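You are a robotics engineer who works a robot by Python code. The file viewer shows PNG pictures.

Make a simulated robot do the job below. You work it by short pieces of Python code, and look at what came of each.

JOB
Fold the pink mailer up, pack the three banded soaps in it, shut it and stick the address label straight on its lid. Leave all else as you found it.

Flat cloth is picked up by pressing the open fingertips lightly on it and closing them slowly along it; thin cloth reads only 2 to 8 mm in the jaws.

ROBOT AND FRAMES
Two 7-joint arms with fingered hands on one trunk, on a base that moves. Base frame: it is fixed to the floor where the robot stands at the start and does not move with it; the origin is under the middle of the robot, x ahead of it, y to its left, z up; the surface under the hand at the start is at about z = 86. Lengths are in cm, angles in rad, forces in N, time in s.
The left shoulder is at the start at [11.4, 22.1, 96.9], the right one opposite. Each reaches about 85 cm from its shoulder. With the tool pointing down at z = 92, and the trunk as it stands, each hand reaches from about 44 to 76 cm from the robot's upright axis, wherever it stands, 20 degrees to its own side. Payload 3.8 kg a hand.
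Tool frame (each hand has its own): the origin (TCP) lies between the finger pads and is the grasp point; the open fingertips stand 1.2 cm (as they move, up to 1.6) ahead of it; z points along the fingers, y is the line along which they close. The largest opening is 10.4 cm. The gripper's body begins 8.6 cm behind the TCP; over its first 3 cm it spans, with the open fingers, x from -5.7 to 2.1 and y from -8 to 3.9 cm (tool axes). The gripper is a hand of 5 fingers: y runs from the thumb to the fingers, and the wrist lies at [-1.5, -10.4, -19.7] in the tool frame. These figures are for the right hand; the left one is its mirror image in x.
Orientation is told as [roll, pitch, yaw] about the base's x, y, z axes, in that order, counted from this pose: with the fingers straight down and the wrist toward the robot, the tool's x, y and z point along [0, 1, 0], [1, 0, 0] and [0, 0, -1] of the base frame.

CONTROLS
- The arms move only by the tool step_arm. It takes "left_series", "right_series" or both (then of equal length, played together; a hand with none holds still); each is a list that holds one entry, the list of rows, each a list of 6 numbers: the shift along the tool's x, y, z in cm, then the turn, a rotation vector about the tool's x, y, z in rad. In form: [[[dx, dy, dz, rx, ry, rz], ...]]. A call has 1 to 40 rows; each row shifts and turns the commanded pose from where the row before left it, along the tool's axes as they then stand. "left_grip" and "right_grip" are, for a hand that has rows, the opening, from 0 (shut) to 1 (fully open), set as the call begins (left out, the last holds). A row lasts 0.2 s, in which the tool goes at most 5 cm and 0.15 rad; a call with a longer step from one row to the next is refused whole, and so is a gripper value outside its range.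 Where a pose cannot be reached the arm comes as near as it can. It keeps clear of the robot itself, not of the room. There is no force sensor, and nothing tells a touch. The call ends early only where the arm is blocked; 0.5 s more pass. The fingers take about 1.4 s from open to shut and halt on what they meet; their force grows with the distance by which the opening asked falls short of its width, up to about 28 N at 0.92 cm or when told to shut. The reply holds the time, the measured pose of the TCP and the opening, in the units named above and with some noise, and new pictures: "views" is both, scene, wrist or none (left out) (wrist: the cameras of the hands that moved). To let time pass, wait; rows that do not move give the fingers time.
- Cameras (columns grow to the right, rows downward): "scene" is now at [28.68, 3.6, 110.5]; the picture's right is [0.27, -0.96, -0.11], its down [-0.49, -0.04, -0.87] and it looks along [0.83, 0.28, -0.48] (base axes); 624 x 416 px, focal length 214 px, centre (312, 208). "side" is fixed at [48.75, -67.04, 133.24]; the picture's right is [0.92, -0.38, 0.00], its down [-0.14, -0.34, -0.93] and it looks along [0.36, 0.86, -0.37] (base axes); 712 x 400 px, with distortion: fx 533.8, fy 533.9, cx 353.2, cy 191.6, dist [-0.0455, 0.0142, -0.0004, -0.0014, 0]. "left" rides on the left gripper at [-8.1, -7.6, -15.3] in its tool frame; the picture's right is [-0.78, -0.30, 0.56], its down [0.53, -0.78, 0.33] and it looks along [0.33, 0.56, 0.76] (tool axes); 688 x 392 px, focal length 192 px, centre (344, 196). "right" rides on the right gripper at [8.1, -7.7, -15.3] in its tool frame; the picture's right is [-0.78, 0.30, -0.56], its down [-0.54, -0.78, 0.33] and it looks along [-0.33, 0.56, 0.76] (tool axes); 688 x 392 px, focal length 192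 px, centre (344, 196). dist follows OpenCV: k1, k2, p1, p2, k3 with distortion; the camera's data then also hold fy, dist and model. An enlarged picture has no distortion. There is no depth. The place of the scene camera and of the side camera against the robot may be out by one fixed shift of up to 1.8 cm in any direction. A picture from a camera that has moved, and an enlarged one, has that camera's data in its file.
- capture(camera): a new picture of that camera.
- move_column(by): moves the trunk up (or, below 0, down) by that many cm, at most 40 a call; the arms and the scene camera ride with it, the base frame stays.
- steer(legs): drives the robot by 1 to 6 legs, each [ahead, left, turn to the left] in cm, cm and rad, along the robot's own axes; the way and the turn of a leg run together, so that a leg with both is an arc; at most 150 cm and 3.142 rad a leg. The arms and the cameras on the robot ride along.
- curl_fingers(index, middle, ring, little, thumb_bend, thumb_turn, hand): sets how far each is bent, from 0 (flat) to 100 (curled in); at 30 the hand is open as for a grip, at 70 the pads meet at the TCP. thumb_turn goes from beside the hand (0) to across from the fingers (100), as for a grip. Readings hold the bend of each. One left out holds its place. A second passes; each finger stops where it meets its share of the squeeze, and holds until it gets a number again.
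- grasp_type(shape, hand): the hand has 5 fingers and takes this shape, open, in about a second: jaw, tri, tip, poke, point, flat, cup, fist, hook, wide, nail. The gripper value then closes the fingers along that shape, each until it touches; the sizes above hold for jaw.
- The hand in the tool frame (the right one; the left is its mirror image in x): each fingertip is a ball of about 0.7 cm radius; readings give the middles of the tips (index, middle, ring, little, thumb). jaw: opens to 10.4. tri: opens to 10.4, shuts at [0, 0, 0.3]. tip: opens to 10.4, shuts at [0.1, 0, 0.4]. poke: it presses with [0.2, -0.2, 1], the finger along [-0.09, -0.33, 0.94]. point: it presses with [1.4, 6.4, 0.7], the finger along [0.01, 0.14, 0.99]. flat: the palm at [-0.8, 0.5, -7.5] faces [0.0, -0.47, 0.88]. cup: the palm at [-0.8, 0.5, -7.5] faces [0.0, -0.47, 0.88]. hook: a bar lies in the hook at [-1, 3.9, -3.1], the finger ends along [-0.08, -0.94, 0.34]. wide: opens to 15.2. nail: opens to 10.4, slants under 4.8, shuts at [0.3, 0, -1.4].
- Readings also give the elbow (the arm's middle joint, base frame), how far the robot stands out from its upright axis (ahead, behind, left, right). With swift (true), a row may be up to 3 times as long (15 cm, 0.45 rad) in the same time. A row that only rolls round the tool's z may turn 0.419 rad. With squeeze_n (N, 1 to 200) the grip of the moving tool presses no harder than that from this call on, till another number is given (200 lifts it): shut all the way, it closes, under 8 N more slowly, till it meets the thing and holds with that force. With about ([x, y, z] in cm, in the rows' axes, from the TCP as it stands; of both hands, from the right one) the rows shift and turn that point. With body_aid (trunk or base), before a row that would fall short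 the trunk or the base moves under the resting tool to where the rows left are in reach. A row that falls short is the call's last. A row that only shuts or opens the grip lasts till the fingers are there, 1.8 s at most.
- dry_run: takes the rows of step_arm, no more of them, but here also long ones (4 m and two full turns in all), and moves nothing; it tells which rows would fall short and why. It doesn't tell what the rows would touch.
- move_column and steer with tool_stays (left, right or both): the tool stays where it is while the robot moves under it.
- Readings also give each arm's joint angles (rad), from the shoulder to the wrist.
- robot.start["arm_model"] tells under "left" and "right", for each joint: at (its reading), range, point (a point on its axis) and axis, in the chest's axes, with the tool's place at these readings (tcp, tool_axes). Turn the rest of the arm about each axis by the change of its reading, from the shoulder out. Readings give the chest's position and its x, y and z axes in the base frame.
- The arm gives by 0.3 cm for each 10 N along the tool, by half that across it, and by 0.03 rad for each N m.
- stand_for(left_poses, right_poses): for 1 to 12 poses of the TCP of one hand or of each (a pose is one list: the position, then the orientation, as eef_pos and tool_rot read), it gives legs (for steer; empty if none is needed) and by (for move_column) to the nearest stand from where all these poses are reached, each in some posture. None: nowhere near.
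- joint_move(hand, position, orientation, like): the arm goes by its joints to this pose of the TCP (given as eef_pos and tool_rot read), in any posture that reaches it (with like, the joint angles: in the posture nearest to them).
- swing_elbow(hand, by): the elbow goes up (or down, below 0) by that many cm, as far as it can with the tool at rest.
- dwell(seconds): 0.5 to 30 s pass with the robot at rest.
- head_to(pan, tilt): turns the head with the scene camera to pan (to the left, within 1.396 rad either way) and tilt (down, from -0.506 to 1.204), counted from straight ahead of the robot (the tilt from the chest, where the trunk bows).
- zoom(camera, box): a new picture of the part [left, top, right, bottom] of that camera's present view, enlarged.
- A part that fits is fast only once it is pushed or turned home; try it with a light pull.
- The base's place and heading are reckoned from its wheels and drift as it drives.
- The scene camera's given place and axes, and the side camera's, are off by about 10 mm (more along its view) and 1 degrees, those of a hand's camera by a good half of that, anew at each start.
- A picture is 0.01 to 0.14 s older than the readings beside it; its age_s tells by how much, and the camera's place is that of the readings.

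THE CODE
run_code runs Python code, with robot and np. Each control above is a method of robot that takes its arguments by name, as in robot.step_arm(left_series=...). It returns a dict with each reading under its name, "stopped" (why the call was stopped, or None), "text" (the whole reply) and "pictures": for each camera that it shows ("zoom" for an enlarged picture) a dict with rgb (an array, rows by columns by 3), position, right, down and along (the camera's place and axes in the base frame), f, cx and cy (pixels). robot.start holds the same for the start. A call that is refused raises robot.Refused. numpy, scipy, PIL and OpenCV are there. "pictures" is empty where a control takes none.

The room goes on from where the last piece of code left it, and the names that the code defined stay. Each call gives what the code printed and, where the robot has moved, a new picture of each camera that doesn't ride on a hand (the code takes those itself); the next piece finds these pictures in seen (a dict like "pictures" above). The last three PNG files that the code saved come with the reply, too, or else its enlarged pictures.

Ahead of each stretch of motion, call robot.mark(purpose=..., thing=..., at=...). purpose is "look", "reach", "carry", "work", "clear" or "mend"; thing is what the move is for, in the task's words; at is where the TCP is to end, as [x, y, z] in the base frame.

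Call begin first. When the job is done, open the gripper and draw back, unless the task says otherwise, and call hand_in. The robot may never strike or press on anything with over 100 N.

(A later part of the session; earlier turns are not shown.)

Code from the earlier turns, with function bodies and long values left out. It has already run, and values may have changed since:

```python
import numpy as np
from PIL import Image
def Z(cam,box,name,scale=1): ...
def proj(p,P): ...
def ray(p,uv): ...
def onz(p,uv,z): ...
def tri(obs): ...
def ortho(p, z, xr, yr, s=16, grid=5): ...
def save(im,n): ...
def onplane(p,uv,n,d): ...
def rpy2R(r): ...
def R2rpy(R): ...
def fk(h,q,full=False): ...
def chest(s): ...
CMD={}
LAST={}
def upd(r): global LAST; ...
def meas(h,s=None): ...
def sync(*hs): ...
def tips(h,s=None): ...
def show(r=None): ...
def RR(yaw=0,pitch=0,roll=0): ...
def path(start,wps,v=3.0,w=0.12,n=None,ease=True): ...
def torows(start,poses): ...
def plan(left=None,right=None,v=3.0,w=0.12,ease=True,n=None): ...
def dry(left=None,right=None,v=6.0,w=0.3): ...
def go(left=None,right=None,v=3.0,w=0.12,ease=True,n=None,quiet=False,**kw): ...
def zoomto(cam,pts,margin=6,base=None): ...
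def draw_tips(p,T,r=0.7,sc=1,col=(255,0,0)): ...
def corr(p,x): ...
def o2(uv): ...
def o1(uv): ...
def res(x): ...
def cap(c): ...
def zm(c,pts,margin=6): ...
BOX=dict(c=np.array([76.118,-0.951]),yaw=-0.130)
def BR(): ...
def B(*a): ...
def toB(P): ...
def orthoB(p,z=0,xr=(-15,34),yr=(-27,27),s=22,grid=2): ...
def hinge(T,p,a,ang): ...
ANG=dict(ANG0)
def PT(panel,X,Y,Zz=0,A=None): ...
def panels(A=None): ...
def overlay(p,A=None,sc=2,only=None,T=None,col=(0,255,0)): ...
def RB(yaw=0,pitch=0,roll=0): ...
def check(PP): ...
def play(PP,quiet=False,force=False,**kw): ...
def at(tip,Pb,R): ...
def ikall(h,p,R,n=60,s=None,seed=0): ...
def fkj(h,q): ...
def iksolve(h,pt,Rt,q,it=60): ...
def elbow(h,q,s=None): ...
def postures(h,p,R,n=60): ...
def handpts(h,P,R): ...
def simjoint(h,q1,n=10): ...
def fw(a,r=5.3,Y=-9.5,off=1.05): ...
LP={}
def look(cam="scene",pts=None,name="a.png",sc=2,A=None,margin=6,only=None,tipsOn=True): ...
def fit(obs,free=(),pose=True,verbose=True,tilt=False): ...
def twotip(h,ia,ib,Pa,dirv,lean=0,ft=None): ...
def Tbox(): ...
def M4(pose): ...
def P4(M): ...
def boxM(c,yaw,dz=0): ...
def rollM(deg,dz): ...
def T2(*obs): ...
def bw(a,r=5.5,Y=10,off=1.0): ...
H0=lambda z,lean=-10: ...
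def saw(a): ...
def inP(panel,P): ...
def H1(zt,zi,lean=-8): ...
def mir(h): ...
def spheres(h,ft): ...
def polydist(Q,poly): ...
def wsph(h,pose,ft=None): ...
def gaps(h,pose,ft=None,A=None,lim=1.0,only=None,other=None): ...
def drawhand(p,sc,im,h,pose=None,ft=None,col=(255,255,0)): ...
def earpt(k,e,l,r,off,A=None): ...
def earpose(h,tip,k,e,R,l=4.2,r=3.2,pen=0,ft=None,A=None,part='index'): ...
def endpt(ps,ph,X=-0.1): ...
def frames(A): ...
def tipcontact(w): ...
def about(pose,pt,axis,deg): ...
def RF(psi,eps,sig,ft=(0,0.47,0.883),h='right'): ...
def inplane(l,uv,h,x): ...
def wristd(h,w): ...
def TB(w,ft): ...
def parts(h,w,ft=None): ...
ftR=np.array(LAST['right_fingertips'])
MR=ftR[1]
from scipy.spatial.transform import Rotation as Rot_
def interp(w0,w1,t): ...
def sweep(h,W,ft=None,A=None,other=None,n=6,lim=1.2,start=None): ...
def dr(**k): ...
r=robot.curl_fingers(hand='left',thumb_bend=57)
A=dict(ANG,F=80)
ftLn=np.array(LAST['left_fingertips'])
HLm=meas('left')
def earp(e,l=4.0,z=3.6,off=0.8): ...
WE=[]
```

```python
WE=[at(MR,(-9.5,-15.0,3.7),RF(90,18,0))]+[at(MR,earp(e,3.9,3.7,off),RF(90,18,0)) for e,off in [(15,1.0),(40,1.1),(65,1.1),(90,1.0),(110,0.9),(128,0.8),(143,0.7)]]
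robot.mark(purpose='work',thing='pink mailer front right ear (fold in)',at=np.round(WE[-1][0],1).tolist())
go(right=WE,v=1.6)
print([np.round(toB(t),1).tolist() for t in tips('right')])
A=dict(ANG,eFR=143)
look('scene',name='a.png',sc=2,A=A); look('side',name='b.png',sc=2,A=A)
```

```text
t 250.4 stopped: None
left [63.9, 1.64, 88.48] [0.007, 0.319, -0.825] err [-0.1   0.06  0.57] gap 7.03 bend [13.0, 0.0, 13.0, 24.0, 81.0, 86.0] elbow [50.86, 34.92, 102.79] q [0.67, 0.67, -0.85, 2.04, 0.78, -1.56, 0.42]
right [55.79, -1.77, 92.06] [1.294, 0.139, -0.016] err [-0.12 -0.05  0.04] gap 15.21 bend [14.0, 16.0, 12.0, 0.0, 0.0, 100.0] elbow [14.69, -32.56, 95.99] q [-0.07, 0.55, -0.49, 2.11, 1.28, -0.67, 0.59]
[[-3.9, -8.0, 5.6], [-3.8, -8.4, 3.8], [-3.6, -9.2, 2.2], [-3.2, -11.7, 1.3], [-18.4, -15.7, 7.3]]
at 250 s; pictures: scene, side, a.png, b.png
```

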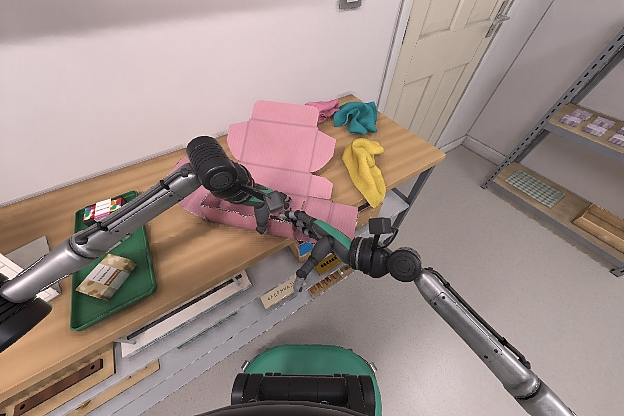

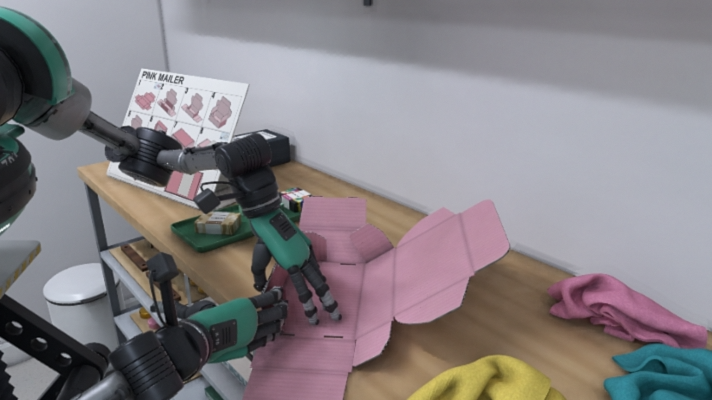

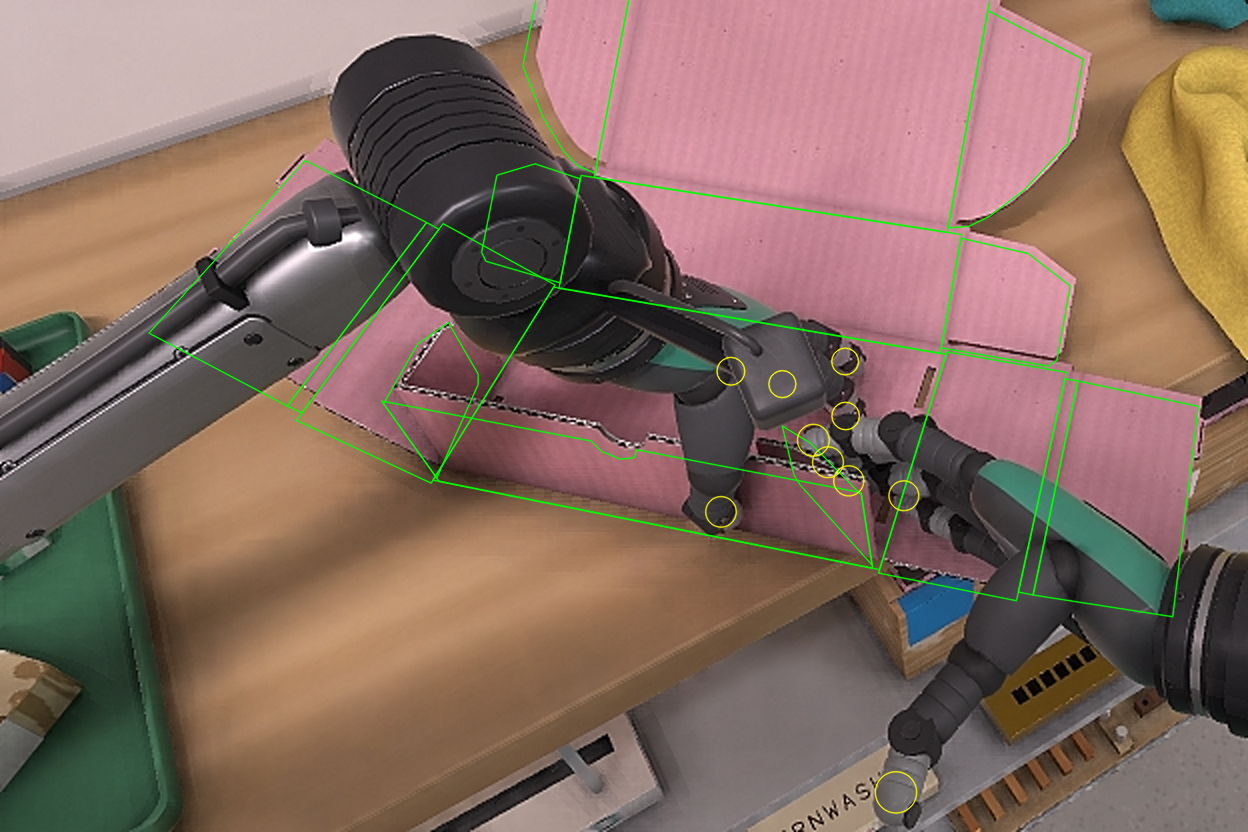

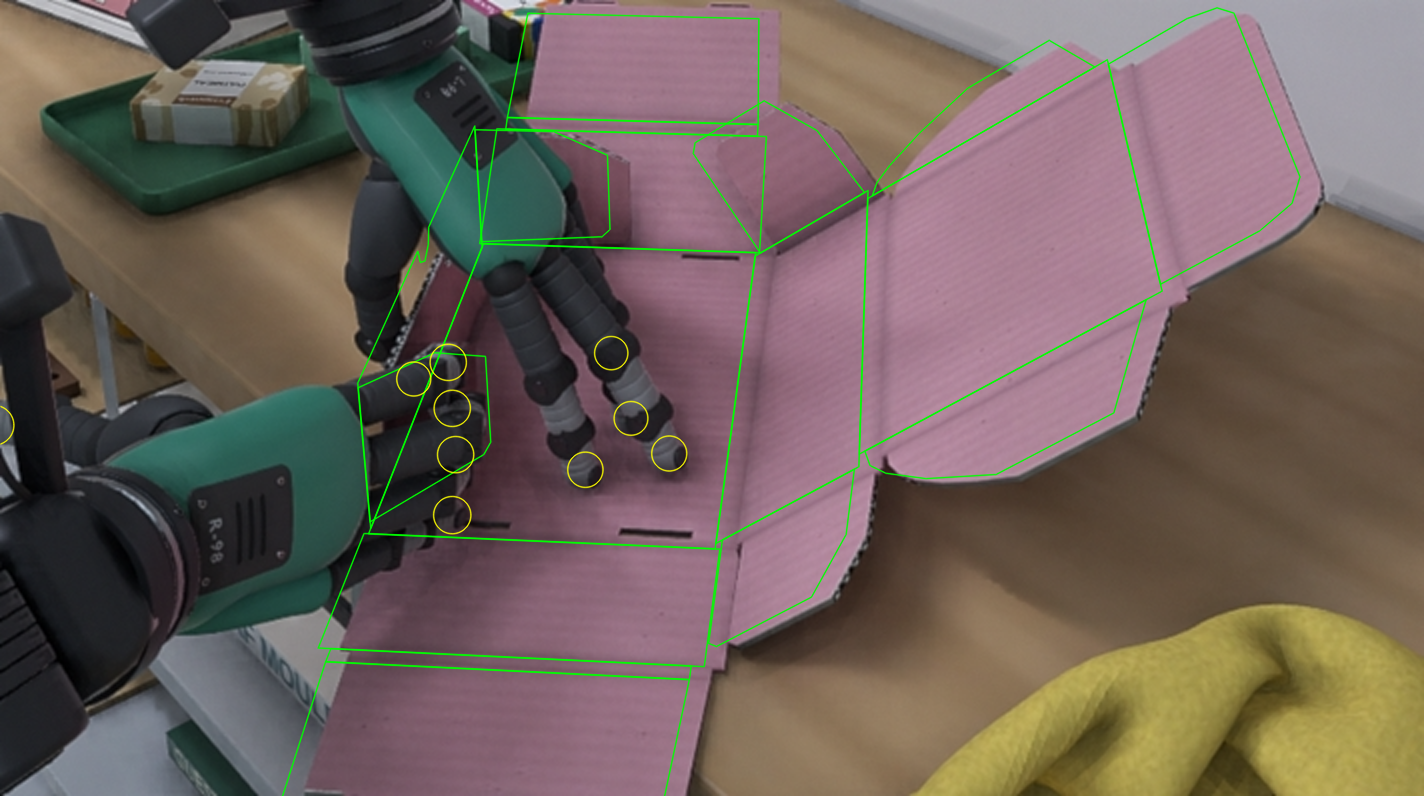

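```python
fit([('b',(545,7),'iL',-6.05,24.78),('b',(780,12),'iL',6.05,24.78),('a',(400,386),'eFL',-12.9,11),
     ('b',(630,160),'eFL',-11.3,17.2),('a',(1090,53),'wR',23.4,-15.75),('b',(1072,42),'wL',23.4,15.75),('a',(1205,396),'iR',6.05,-24.78),('b',(727,670),'oR',6.8,-17.8),('a',(1078,279),'eBR',11.3,-17.2),('b',(656,534),'base',3.5,-10.66),('b',(710,257),'base',3.5,10.66)],free=('F','oL','eFL','Bk'))
ANG['eFR']=90
ftLn=np.array(LAST['left_fingertips']); HLm=meas('left'); print(TB(HLm,ftLn))
def chk(h,w,ft,A,other=None,lim=0.9):
    print(TB(w,ft),wristd(h,w)[0]); print('    ',gaps(h,w,ft,A,lim=lim,other=other))
for P,o,Bk,e in [((10.9,-9.3,2.0),(97,20,45),33,0),((10.9,-9.3,2.0),(97,20,45),33,30),((11.3,-9.3,2.0),(97,20,52),33,20),((7.7,-9.8,4.8),(80,20,5),90,20),((7.5,-10.2,4.7),(62,20,-22),90,20),((7.5,-10.2,4.7),(62,20,-12),90,20)]:
    w=at(MR,P,RF(*o)); print(P,o); chk('right',w,ftR,dict(ANG,Bk=Bk,eBR=e),('left',HLm))
```

```text
BOX [71.95  1.6 ] -0.4938 {'F': 90.9, 'oL': 36.7, 'eFL': 82.6, 'Bk': 34.7} res [0.06 0.07 0.1  0.03 0.11 0.07 0.1  0.09 0.17 0.15 0.12]
[[0.3, -7.3, 0.5], [3.5, -6.3, 0.8], [1.6, -3.5, 0.4], [0.5, -1.4, 2.2], [-7.3, -3.8, 2.1]]
(10.9, -9.3, 2.0) (97, 20, 45)
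[[12.1, -8.9, 3.1], [10.9, -9.3, 2.0], [9.9, -10.1, 0.8], [9.1, -12.7, 0.2], [1.9, -14.2, 15.2]] 49.9
     {'Bk:middle': -0.24, 'Bk:ring': 0.03, 'Bk:index': -0.67, 'lid:middle': 0.7, 'lid:index': -0.75, 'eBR:middle': -0.65, 'eBR:ring': -0.86, 'eBR:little': -0.69, 'eBR:index': -0.02, 'wR:middle': 0.76, 'wR:index': -0.63, 'bench:little': -0.11, 'bench:ring': 0.46, 'other ring/middle': 6.2}
(10.9, -9.3, 2.0) (97, 20, 45)
[[12.1, -8.9, 3.1], [10.9, -9.3, 2.0], [9.9, -10.1, 0.8], [9.1, -12.7, 0.2], [1.9, -14.2, 15.2]] 49.9
     {'Bk:middle': -0.24, 'Bk:ring': 0.03, 'Bk:index': -0.67, 'lid:middle': 0.7, 'lid:index': -0.75, 'eBR:middle': -0.21, 'eBR:ring': 0.04, 'eBR:little': 0.3, 'eBR:index': -0.01, 'wR:middle': 0.76, 'wR:index': -0.63, 'bench:little': -0.11, 'bench:ring': 0.46, 'other ring/middle': 6.2}
(11.3, -9.3, 2.0) (97, 20, 52)
[[12.6, -8.9, 3.0], [11.3, -9.3, 2.0], [10.1, -10.1, 0.9], [9.2, -12.6, 0.5], [3.7, -13.6, 16.2]] 50.7
     {'Bk:middle': -0.02, 'Bk:ring': 0.04, 'Bk:index': -0.13, 'lid:middle': 0.58, 'lid:index': -0.51, 'eBR:middle': 0.01, 'eBR:ring': -0.82, 'eBR:little': -0.93, 'eBR:index': 0.29, 'wR:middle': 0.65, 'wR:index': -0.83, 'bench:little': 0.16, 'bench:ring': 0.6, 'other ring/middle': 6.4}
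(7.7, -9.8, 4.8) (80, 20, 5)
[[8.0, -9.4, 6.4], [7.7, -9.8, 4.8], [7.6, -10.6, 3.2], [7.2, -13.2, 2.3], [-7.7, -13.9, 9.8]] 40.8
     {'Bk:middle': 0.21, 'Bk:ring': 0.03, 'Bk:index': 0.3, 'lid:index': 0.27, 'eBR:middle': 0.3, 'eBR:ring': -0.22, 'eBR:little': -0.92, 'eBR:index': 0.44, 'wR:index': -0.44, 'other ring/middle': 5.2}
(7.5, -10.2, 4.7) (62, 20, -22)
[[7.2, -9.6, 6.2], [7.5, -10.2, 4.7], [7.9, -11.3, 3.3], [7.4, -13.9, 2.6], [-9.1, -11.6, 3.3]] 39.2
     {'Bk:middle': -0.23, 'Bk:ring': 0.41, 'Bk:index': -0.61, 'lid:index': -0.57, 'eBR:middle': -0.23, 'eBR:ring': -0.95, 'eBR:little': -0.83, 'eBR:index': -0.13, 'wR:middle': 0.8, 'wR:index': -0.65, 'other cam/cam': 5.4}
(7.5, -10.2, 4.7) (62, 20, -12)
[[7.5, -9.7, 6.3], [7.5, -10.2, 4.7], [7.6, -11.2, 3.2], [6.9, -13.7, 2.4], [-9.2, -10.6, 5.7]] 38.5
     {'Bk:middle': -0.22, 'Bk:ring': 0.13, 'Bk:index': -0.47, 'lid:index': -0.4, 'eBR:middle': -0.25, 'eBR:ring': -0.89, 'eBR:little': -0.84, 'eBR:index': -0.15, 'wR:middle': 0.89, 'wR:index': -0.77, 'other thumb/thumb': 5.2}
at 250 s; pictures: none, as the robot has not moved
```

```python
from PIL import ImageDraw
def grid(cam,pts,name,sc,zs=(0,),xr=(4,36),yr=(-40,-12),step=4):
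    p=zm(cam,pts) if pts is not None else cap(cam)
    im=Image.fromarray(p['rgb']).resize((p['rgb'].shape[1]*sc,p['rgb'].shape[0]*sc),Image.LANCZOS); d=ImageDraw.Draw(im)
    for z in zs:
        for X in range(xr[0],xr[1]+1,step):
            for Y in range(yr[0],yr[1]+1,step):
                u=np.array(proj(p,B(X,Y,z-0.28))).ravel()[:2]*sc
                d.ellipse([u[0]-2,u[1]-2,u[0]+2,u[1]+2],fill=(0,0,255)); d.text((u[0]+3,u[1]),f"{X},{Y}",fill=(0,0,255))
    im.save(name); LP[name[0]]=(p,sc) if isinstance(LP.get('a'),tuple) else LP.get(name[0])
    return p
print(type(LP['a']))
pts=[B(4,-14,0),B(36,-14,8),B(4,-40,0),B(36,-40,8)]
pa=grid('scene',pts,'c.png',2); pb_=grid('side',pts,'d.png',2)
```

```text
<class 'tuple'>
at 250 s; pictures: c.png, d.png
```

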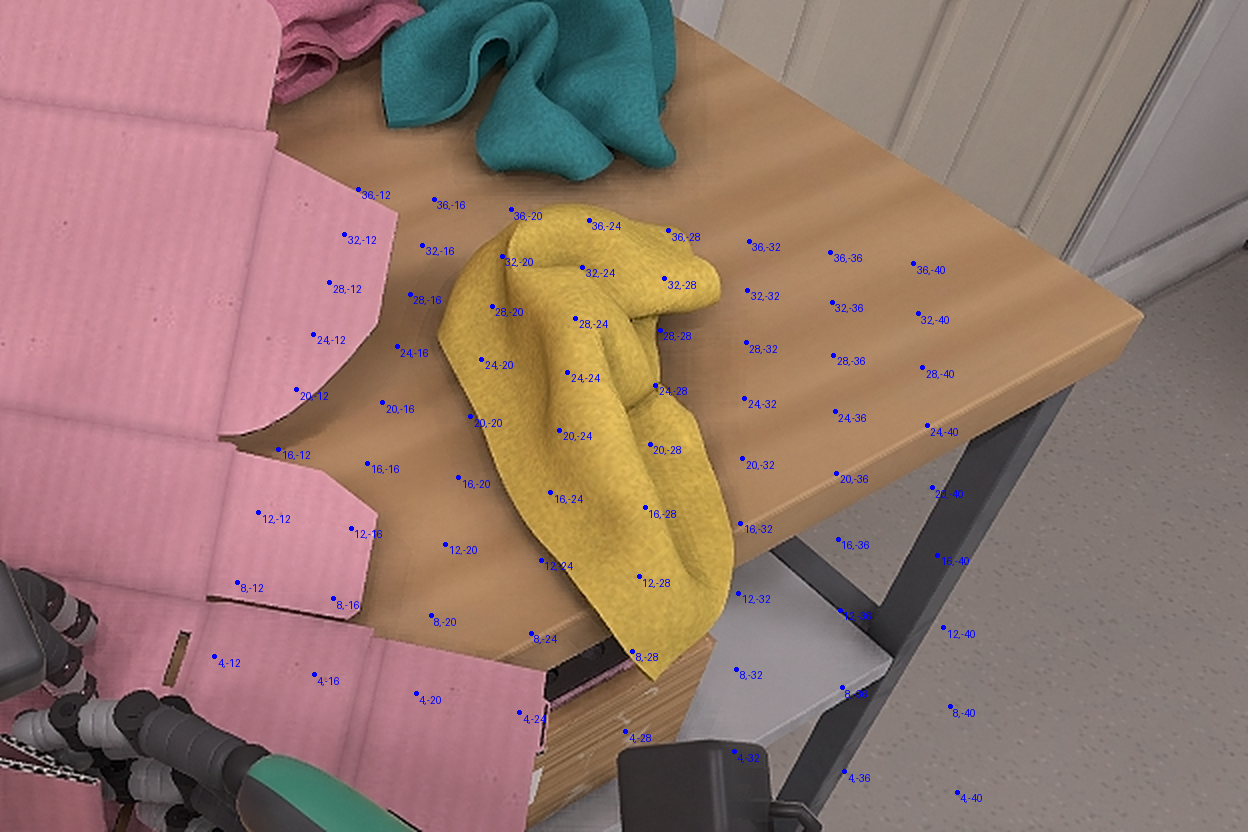

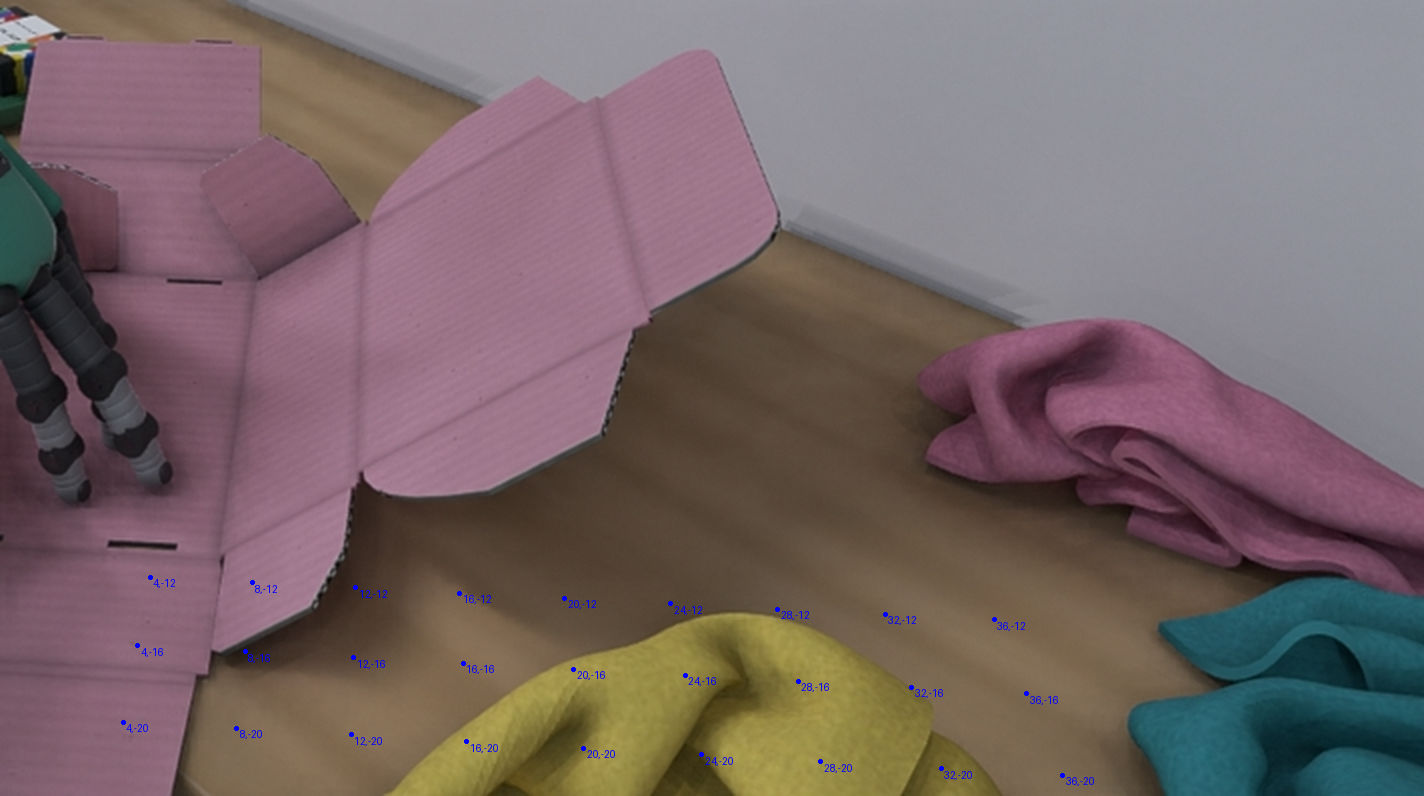

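```python
def RV(t,yaw,sup=0):
    t=np.radians(t); R=np.array([[0,np.sin(t),np.cos(t)],[1,0,0],[0,np.cos(t),-np.sin(t)]]).T
    R=Rot_.from_euler('z',yaw,degrees=True).as_matrix()@R@Rot_.from_euler('z',sup,degrees=True).as_matrix()
    return BR()@R
def descr(R):
    Rb=BR().T@R; f=Rb@np.array([0,0.47,0.883]); psi=np.degrees(np.arctan2(f[1],f[0])); eps=np.degrees(np.arcsin(-f[2]))
    best=min(np.arange(-120,120,0.5),key=lambda s: np.linalg.norm(RF(psi,eps,s)-R)); return round(psi,1),round(eps,1),best
print(descr(RV(15,5.5)))
def wallp(a,r,Y,off=0.85):
    a=np.radians(a); return (6.62+r*np.cos(a)+off*np.sin(a),Y,r*np.sin(a)-off*np.cos(a))
seq=[((-3.2,-12.8,3.9),(90,18,0),dict(Bk=34.7,eFR=95)),((0,-17,4.2),(88,20,8),dict(Bk=34.7)),((7,-19.3,3.8),(86,24,35),dict(Bk=34.7)),((11.3,-18.6,2.2),(86,25,48),dict(Bk=34.7)),((11.3,-14,2.1),(86,25,48),dict(Bk=36,eBR=12)),
 (wallp(37,5.1,-9.6),(86,25,48),dict(Bk=38,eBR=28)),(wallp(52,4.7,-9.6),(84,22,35),dict(Bk=52,eBR=28)),(wallp(70,4.4,-9.6),(80,18,15),dict(Bk=70,eBR=28)),(wallp(86,4.2,-9.6),(75,16,0),dict(Bk=86,eBR=28))]
WW=[]
for P,o,a in seq:
    w=at(MR,P,RF(*o)); WW.append(w); print(np.round(P,1),o); chk('right',w,ftR,dict(ANG,**a),('left',HLm),lim=0.6)
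w=at(MR,wallp(90,4.2,-9.7),RV(15,5.5)); WW.append(w); chk('right',w,ftR,dict(ANG,Bk=90,eBR=30),('left',HLm),lim=0.6)
dr(right=WW)
```

```text
(np.float64(66.6), np.float64(13.2), np.float64(-7.0))
[ -3.2 -12.8   3.9] (90, 18, 0)
[[-3.1, -12.4, 5.5], [-3.2, -12.8, 3.9], [-3.0, -13.6, 2.3], [-2.8, -16.1, 1.3], [-17.8, -20.1, 7.5]] 35.7
     {'other index/index': 4.3}
[  0.  -17.    4.2] (88, 20, 8)
[[0.3, -16.6, 5.8], [-0.0, -17.0, 4.2], [-0.1, -17.8, 2.6], [-0.2, -20.4, 1.7], [-14.5, -23.0, 9.9]] 35.6
     {'other index/index': 8.3}
[  7.  -19.3   3.8] (86, 24, 35)
[[8.0, -19.0, 5.1], [7.0, -19.3, 3.8], [6.1, -20.1, 2.5], [5.1, -22.6, 1.9], [-4.5, -22.0, 15.6]] 39.7
     {'other thumb/cam': 11.3}
[ 11.3 -18.6   2.2] (86, 25, 48)
[[12.6, -18.4, 3.2], [11.3, -18.6, 2.2], [10.1, -19.3, 1.1], [8.7, -21.7, 0.8], [2.2, -20.3, 16.1]] 44.8
     {'bench:little': 0.48, 'other ring/middle': 13.3}
[ 11.3 -14.    2.1] (86, 25, 48)
[[12.6, -13.8, 3.1], [11.3, -14.0, 2.1], [10.1, -14.7, 1.0], [8.7, -17.1, 0.7], [2.2, -15.7, 16.0]] 45.5
     {'eBR:little': 0.49, 'eBR:ring': 0.57, 'bench:little': 0.38, 'other ring/middle': 9.4}
[11.2 -9.6  2.4] (86, 25, 48)
[[12.5, -9.4, 3.4], [11.2, -9.6, 2.4], [10.0, -10.3, 1.3], [8.6, -12.7, 1.0], [2.2, -11.3, 16.3]] 46.4
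     {'Bk:middle': -0.18, 'Bk:ring': -0.15, 'Bk:index': -0.11, 'lid:index': -0.39, 'eBR:middle': -0.17, 'eBR:ring': -0.92, 'eBR:little': -0.93, 'eBR:index': 0.16, 'wR:index': -0.79, 'other ring/middle': 6.4}
[10.2 -9.6  3.2] (84, 22, 35)
[[11.2, -9.4, 4.5], [10.2, -9.6, 3.2], [9.3, -10.3, 1.9], [8.2, -12.7, 1.2], [-1.5, -12.4, 14.8]] 44.2
     {'Bk:middle': -0.16, 'Bk:ring': -0.15, 'Bk:index': -0.39, 'lid:index': -0.38, 'eBR:middle': -0.15, 'eBR:ring': -0.74, 'eBR:little': -0.94, 'eBR:index': -0.14, 'wR:index': -0.79, 'other ring/middle': 5.9}
[ 8.9 -9.6  3.8] (80, 18, 15)
[[9.5, -9.3, 5.4], [8.9, -9.6, 3.8], [8.5, -10.3, 2.3], [7.8, -12.8, 1.3], [-5.7, -13.2, 11.0]] 42.2
     {'Bk:middle': -0.09, 'Bk:ring': -0.04, 'Bk:index': -0.56, 'lid:index': -0.37, 'eBR:middle': -0.08, 'eBR:ring': -0.37, 'eBR:little': -0.56, 'eBR:index': -0.38, 'wR:index': -0.55, 'other ring/middle': 5.4}
[ 7.8 -9.6  4.1] (75, 16, 0)
[[7.9, -9.3, 5.8], [7.8, -9.6, 4.1], [7.8, -10.3, 2.5], [7.3, -12.8, 1.4], [-8.2, -13.0, 7.4]] 41.1
     {'Bk:middle': -0.1, 'Bk:ring': -0.08, 'Bk:index': -0.58, 'lid:index': -0.26, 'eBR:middle': -0.09, 'eBR:ring': -0.46, 'eBR:little': -0.66, 'eBR:index': -0.51, 'wR:index': -0.41, 'other ring/middle': 4.9}
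[[7.4, -9.4, 5.9], [7.5, -9.7, 4.2], [7.6, -10.4, 2.6], [7.0, -12.8, 1.4], [-9.1, -11.2, 5.4]] 40.6
     {'Bk:middle': -0.27, 'Bk:ring': -0.13, 'Bk:index': -0.78, 'lid:index': -0.37, 'eBR:middle': -0.56, 'eBR:ring': -1.03, 'eBR:little': -0.95, 'eBR:index': -0.62, 'wR:index': -0.32, 'other ring/middle': 4.9}
every row is in reach
right fingertips at the last pose, as now bent (base frame): [[73.9, -10.0, 92.5], [73.8, -10.5, 90.7], [73.6, -11.2, 89.1], [72.0, -13.1, 88.0], [58.5, -3.9, 91.8]]
['every row is in reach']
at 250 s; pictures: scene, side
```

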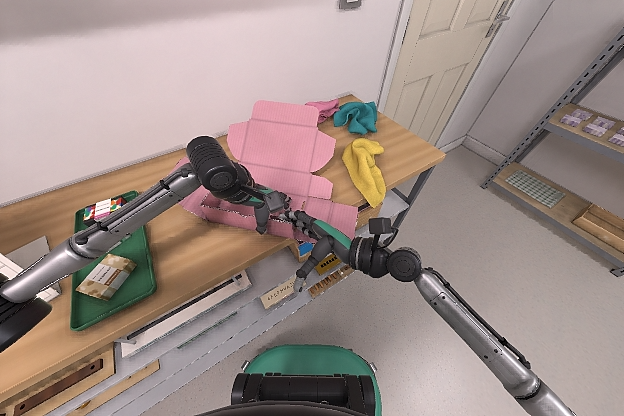

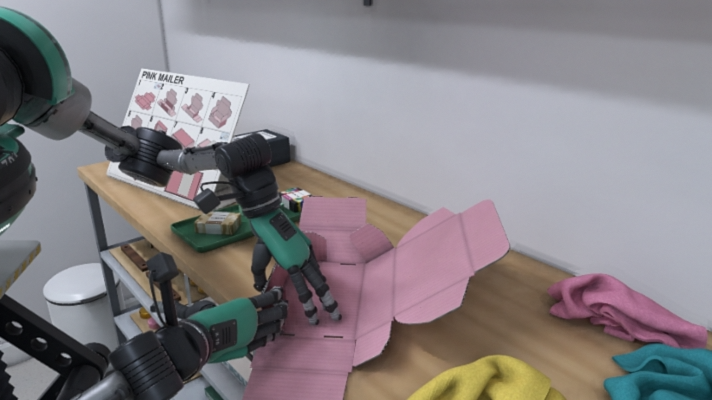

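```python
robot.mark(purpose='reach',thing='pink mailer back wall (get under its right corner)',at=np.round(WW[5][0],1).tolist())
go(right=[at(MR,(-2.9,-10.2,3.8),RF(90,18,0))]+WW[:4],v=2.2)
print([np.round(toB(t),1).tolist() for t in tips('right')])
look('scene',name='a.png',sc=2); look('side',name='b.png',sc=2)
```

```text
t 253.4 stopped: None
left [63.9, 1.63, 88.49] [0.007, 0.319, -0.825] err [-0.1   0.05  0.58] gap 7.01 bend [13.0, 0.0, 13.0, 24.0, 81.0, 86.0] elbow [50.86, 34.92, 102.79] q [0.67, 0.67, -0.85, 2.04, 0.78, -1.56, 0.42]
right [69.31, -17.41, 95.91] [1.484, 0.908, -0.31] err [-0.11 -0.    0.05] gap 15.21 bend [14.0, 16.0, 12.0, 0.0, 0.0, 100.0] elbow [24.98, -37.55, 99.76] q [0.38, 0.62, -0.38, 1.76, 1.42, -1.03, 1.49]
[[12.5, -18.3, 3.5], [11.3, -18.6, 2.3], [10.0, -19.3, 1.2], [8.9, -21.7, 0.8], [2.1, -20.4, 16.1]]
at 253 s; pictures: scene, side, a.png, b.png
```

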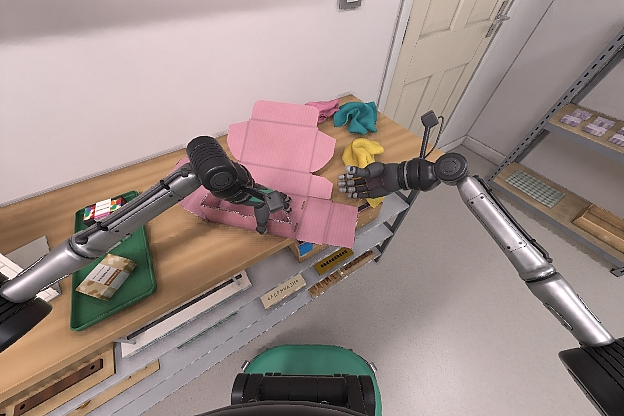

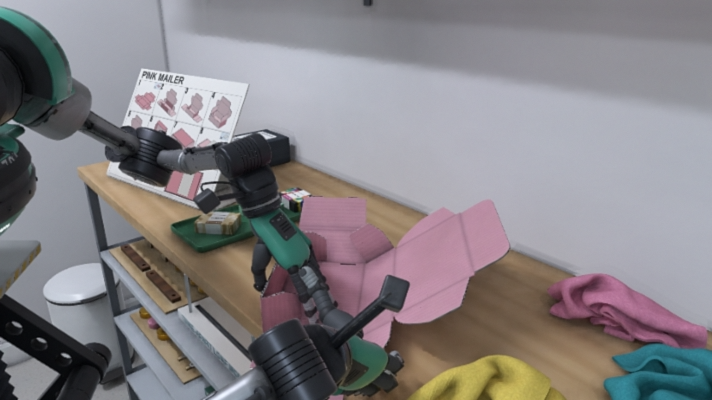

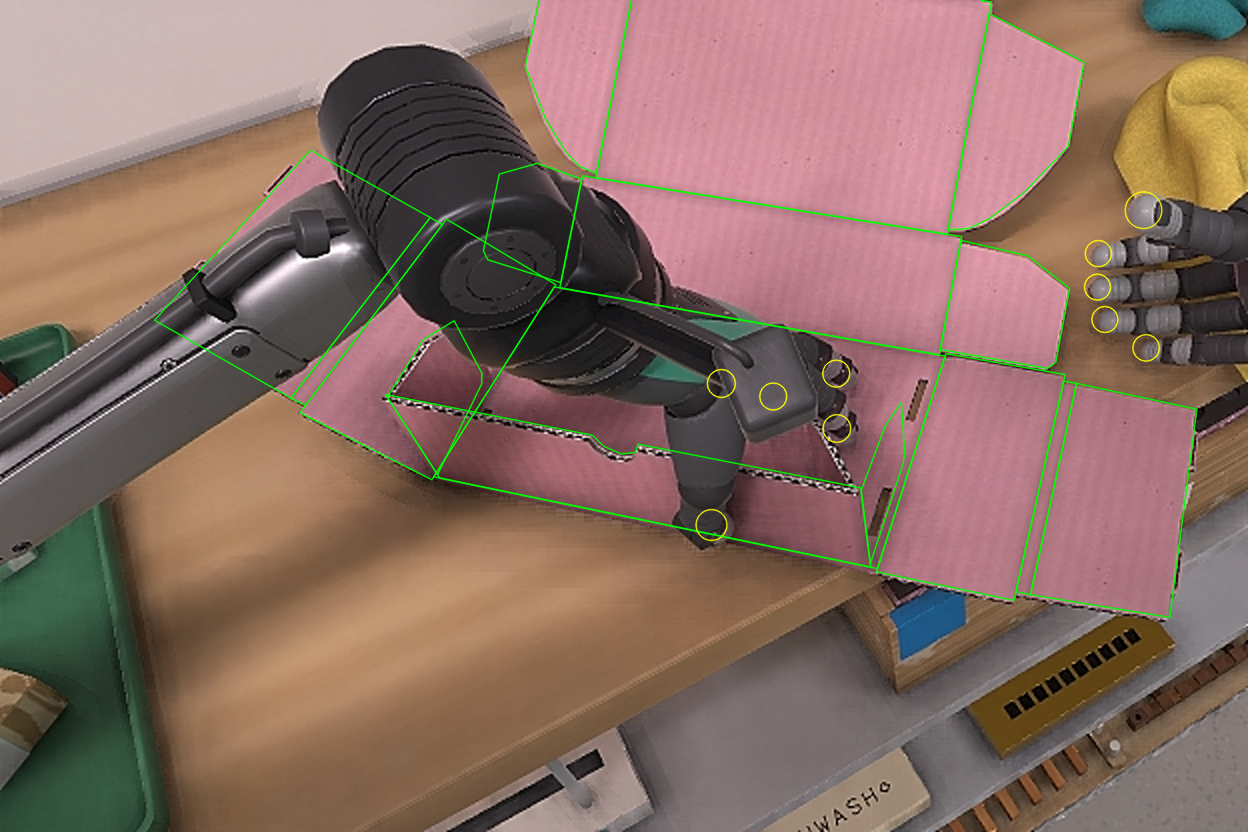

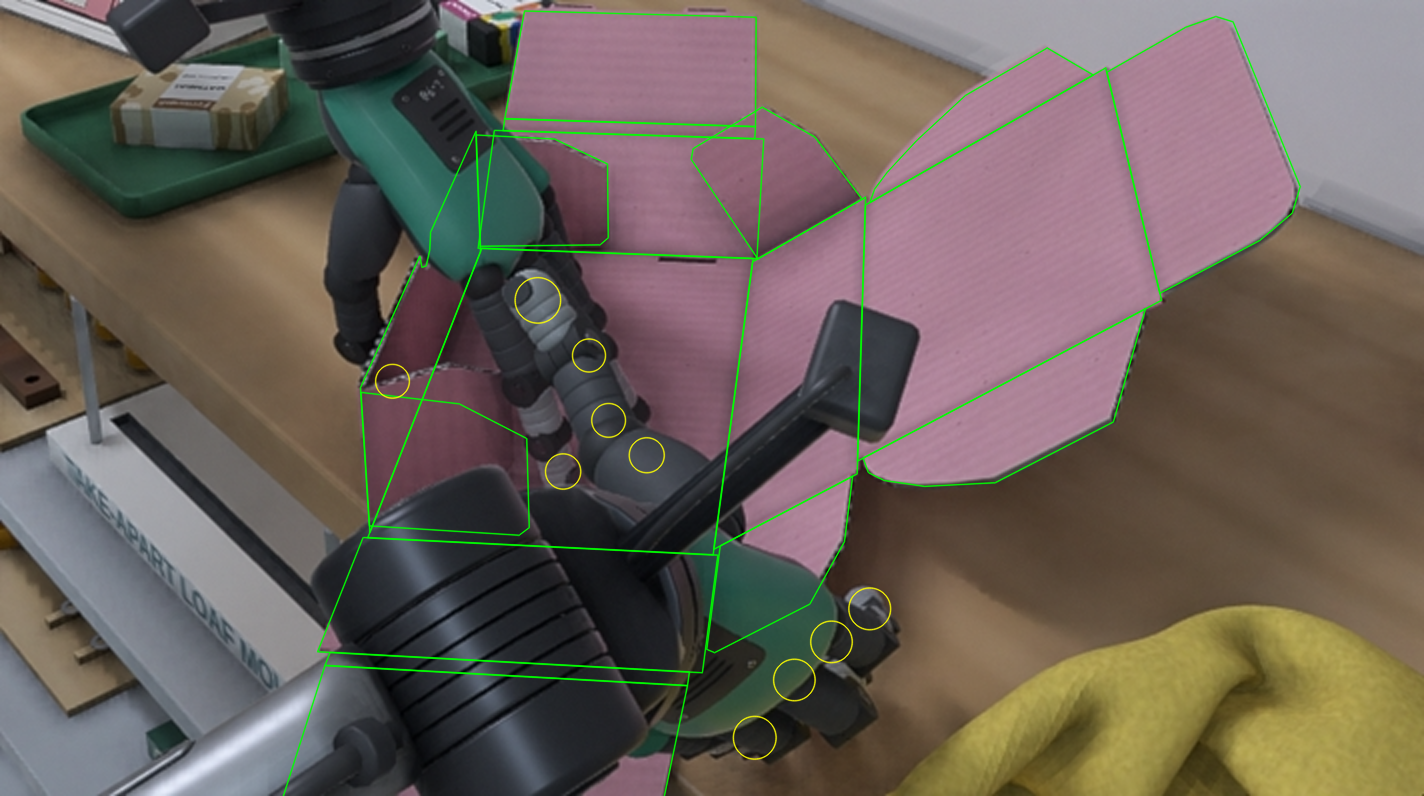

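```python
W2=[at(MR,(11.8,-17.8,2.1),RF(86,25,48)),at(MR,(11.7,-13.5,2.1),RF(86,25,48)),at(MR,(11.4,-9.6,2.25),RF(86,25,48)),WW[6]]
robot.mark(purpose='work',thing='pink mailer back wall (raise)',at=np.round(WW[6][0],1).tolist())
go(right=W2,v=1.4)
print([np.round(toB(t),1).tolist() for t in tips('right')])
A=dict(ANG,Bk=54,eBR=25,eFR=120)
look('scene',name='a.png',sc=2,A=A); look('side',name='b.png',sc=2,A=A)
```

```text
t 255.7 stopped: None
left [63.94, 1.63, 88.4] [0.007, 0.319, -0.822] err [-0.06  0.05  0.49] gap 6.95 bend [13.0, 0.0, 13.0, 24.0, 82.0, 86.0] elbow [50.86, 34.92, 102.79] q [0.67, 0.67, -0.85, 2.04, 0.78, -1.56, 0.42]
right [71.06, -8.64, 95.77] [1.464, 0.698, -0.277] err [-0.12  0.09  0.03] gap 15.21 bend [14.0, 16.0, 12.0, 0.0, 0.0, 100.0] elbow [27.19, -34.3, 97.71] q [0.41, 0.49, -0.53, 1.78, 1.21, -0.86, 1.45]
[[11.0, -9.3, 4.5], [10.1, -9.6, 3.2], [9.1, -10.3, 1.9], [8.2, -12.9, 1.2], [-1.6, -12.3, 14.8]]
at 256 s; pictures: scene, side, a.png, b.png
```

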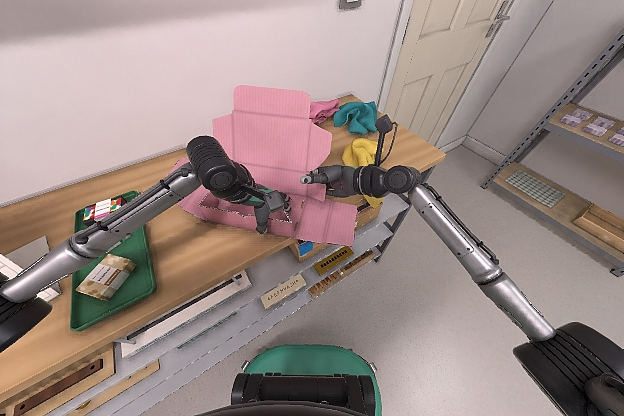

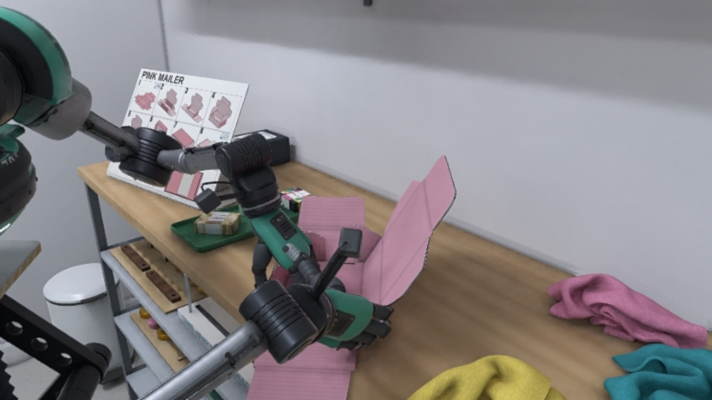

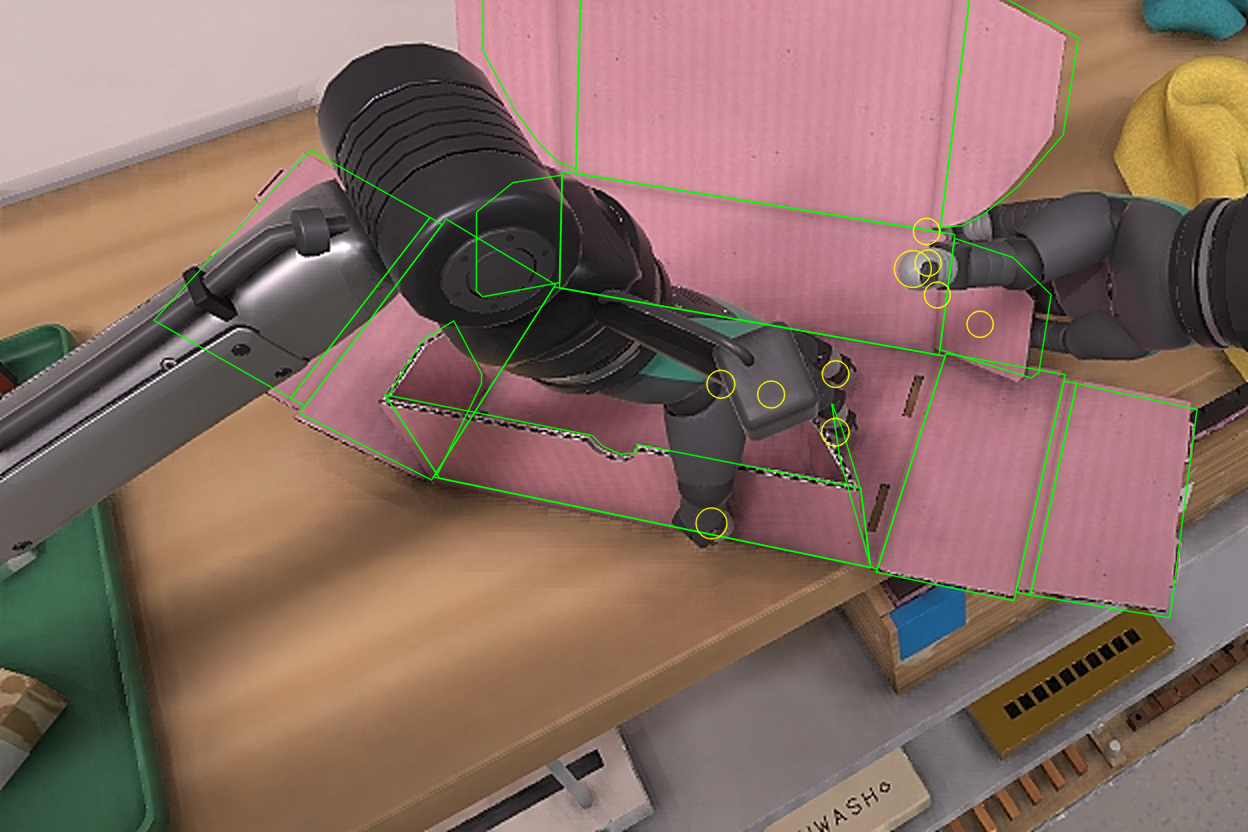

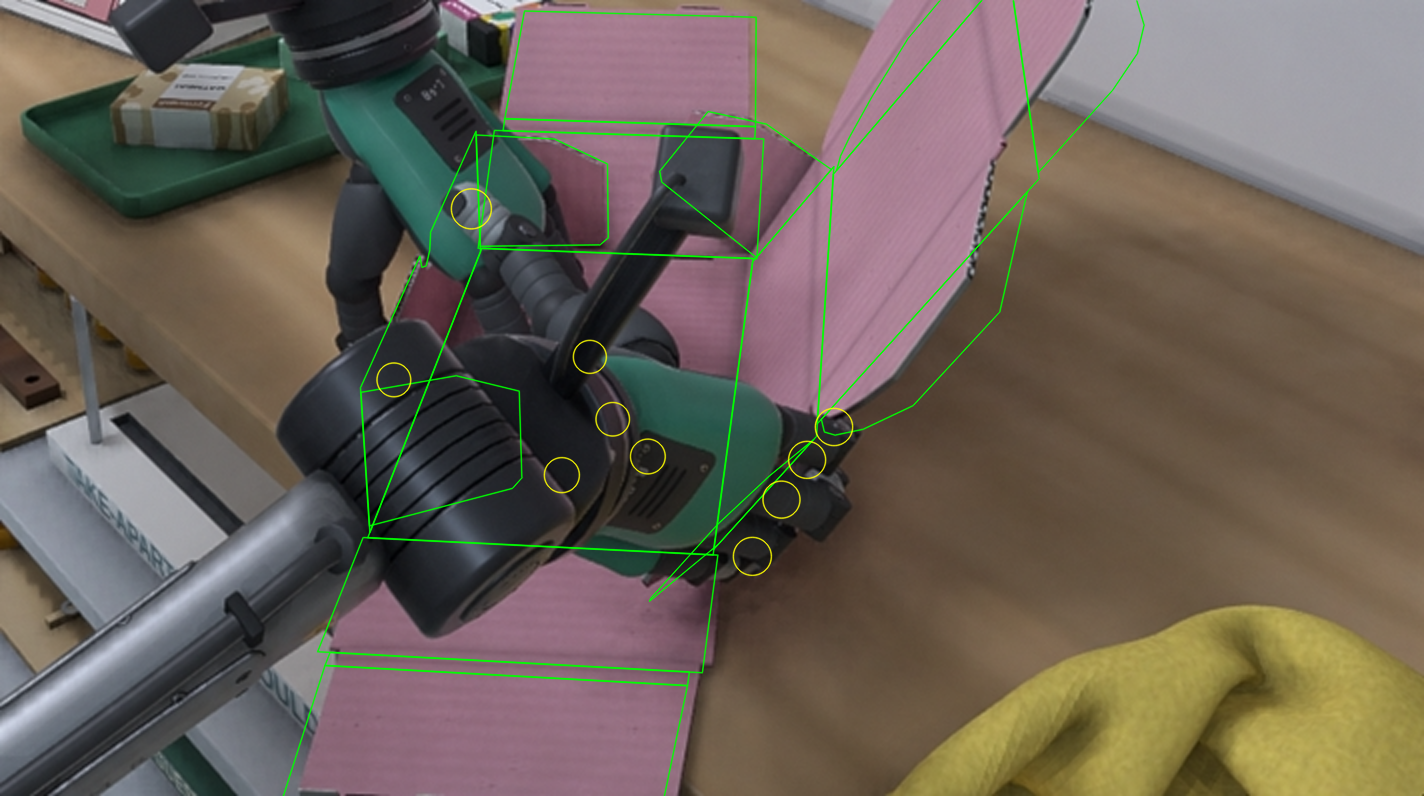

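```python
fit([('a',(914,396),'base',3.5,-10.66),('a',(879,509),'base',-3.5,-10.66),('a',(1190,406),'iR',6.05,-24.78),('a',(1163,612),'iR',-6.05,-24.78),('a',(385,400),'eFL',-12.9,11),('b',(712,664),'oR',6.8,-17.8),('b',(606,163),'eFL',-11.3,17.2)],free=())
W3=[at(MR,wallp(70,4.4,-9.6,0.9),RF(80,18,15)),at(MR,wallp(84,4.2,-9.6,0.9),RF(75,16,0)),at(MR,wallp(89,4.2,-9.6,0.9),RV(15,5.5))]
robot.mark(purpose='work',thing='pink mailer back wall (raise upright)',at=np.round(W3[-1][0],1).tolist())
go(right=W3,v=1.2,w=0.1)
print([np.round(toB(t),1).tolist() for t in tips('right')])
A=dict(ANG,Bk=88,eBR=30,eFR=120)
look('scene',name='a.png',sc=2,A=A); look('side',name='b.png',sc=2,A=A)
```

```text
BOX [72.07  1.8 ] -0.4844 {} res [0.03 0.1  0.11 0.14 0.17 0.18 0.09]
t 258.1 stopped: None
left [63.95, 1.61, 88.4] [0.007, 0.318, -0.823] err [-0.05  0.03  0.49] gap 6.95 bend [13.0, 0.0, 13.0, 24.0, 82.0, 86.0] elbow [50.86, 34.92, 102.79] q [0.67, 0.67, -0.85, 2.04, 0.77, -1.56, 0.42]
right [67.13, -5.85, 91.39] [1.311, -0.002, -0.391] err [-0.04 -0.26  0.06] gap 15.21 bend [14.0, 16.0, 12.0, 1.0, 0.0, 100.0] elbow [18.9, -30.44, 94.66] q [0.06, 0.43, -0.55, 1.92, 0.84, -0.34, 0.92]
[[7.6, -9.6, 6.0], [7.7, -9.9, 4.3], [7.8, -10.6, 2.7], [7.3, -13.0, 1.5], [-8.9, -11.3, 5.4]]
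at 258 s; pictures: scene, side, a.png, b.png
```

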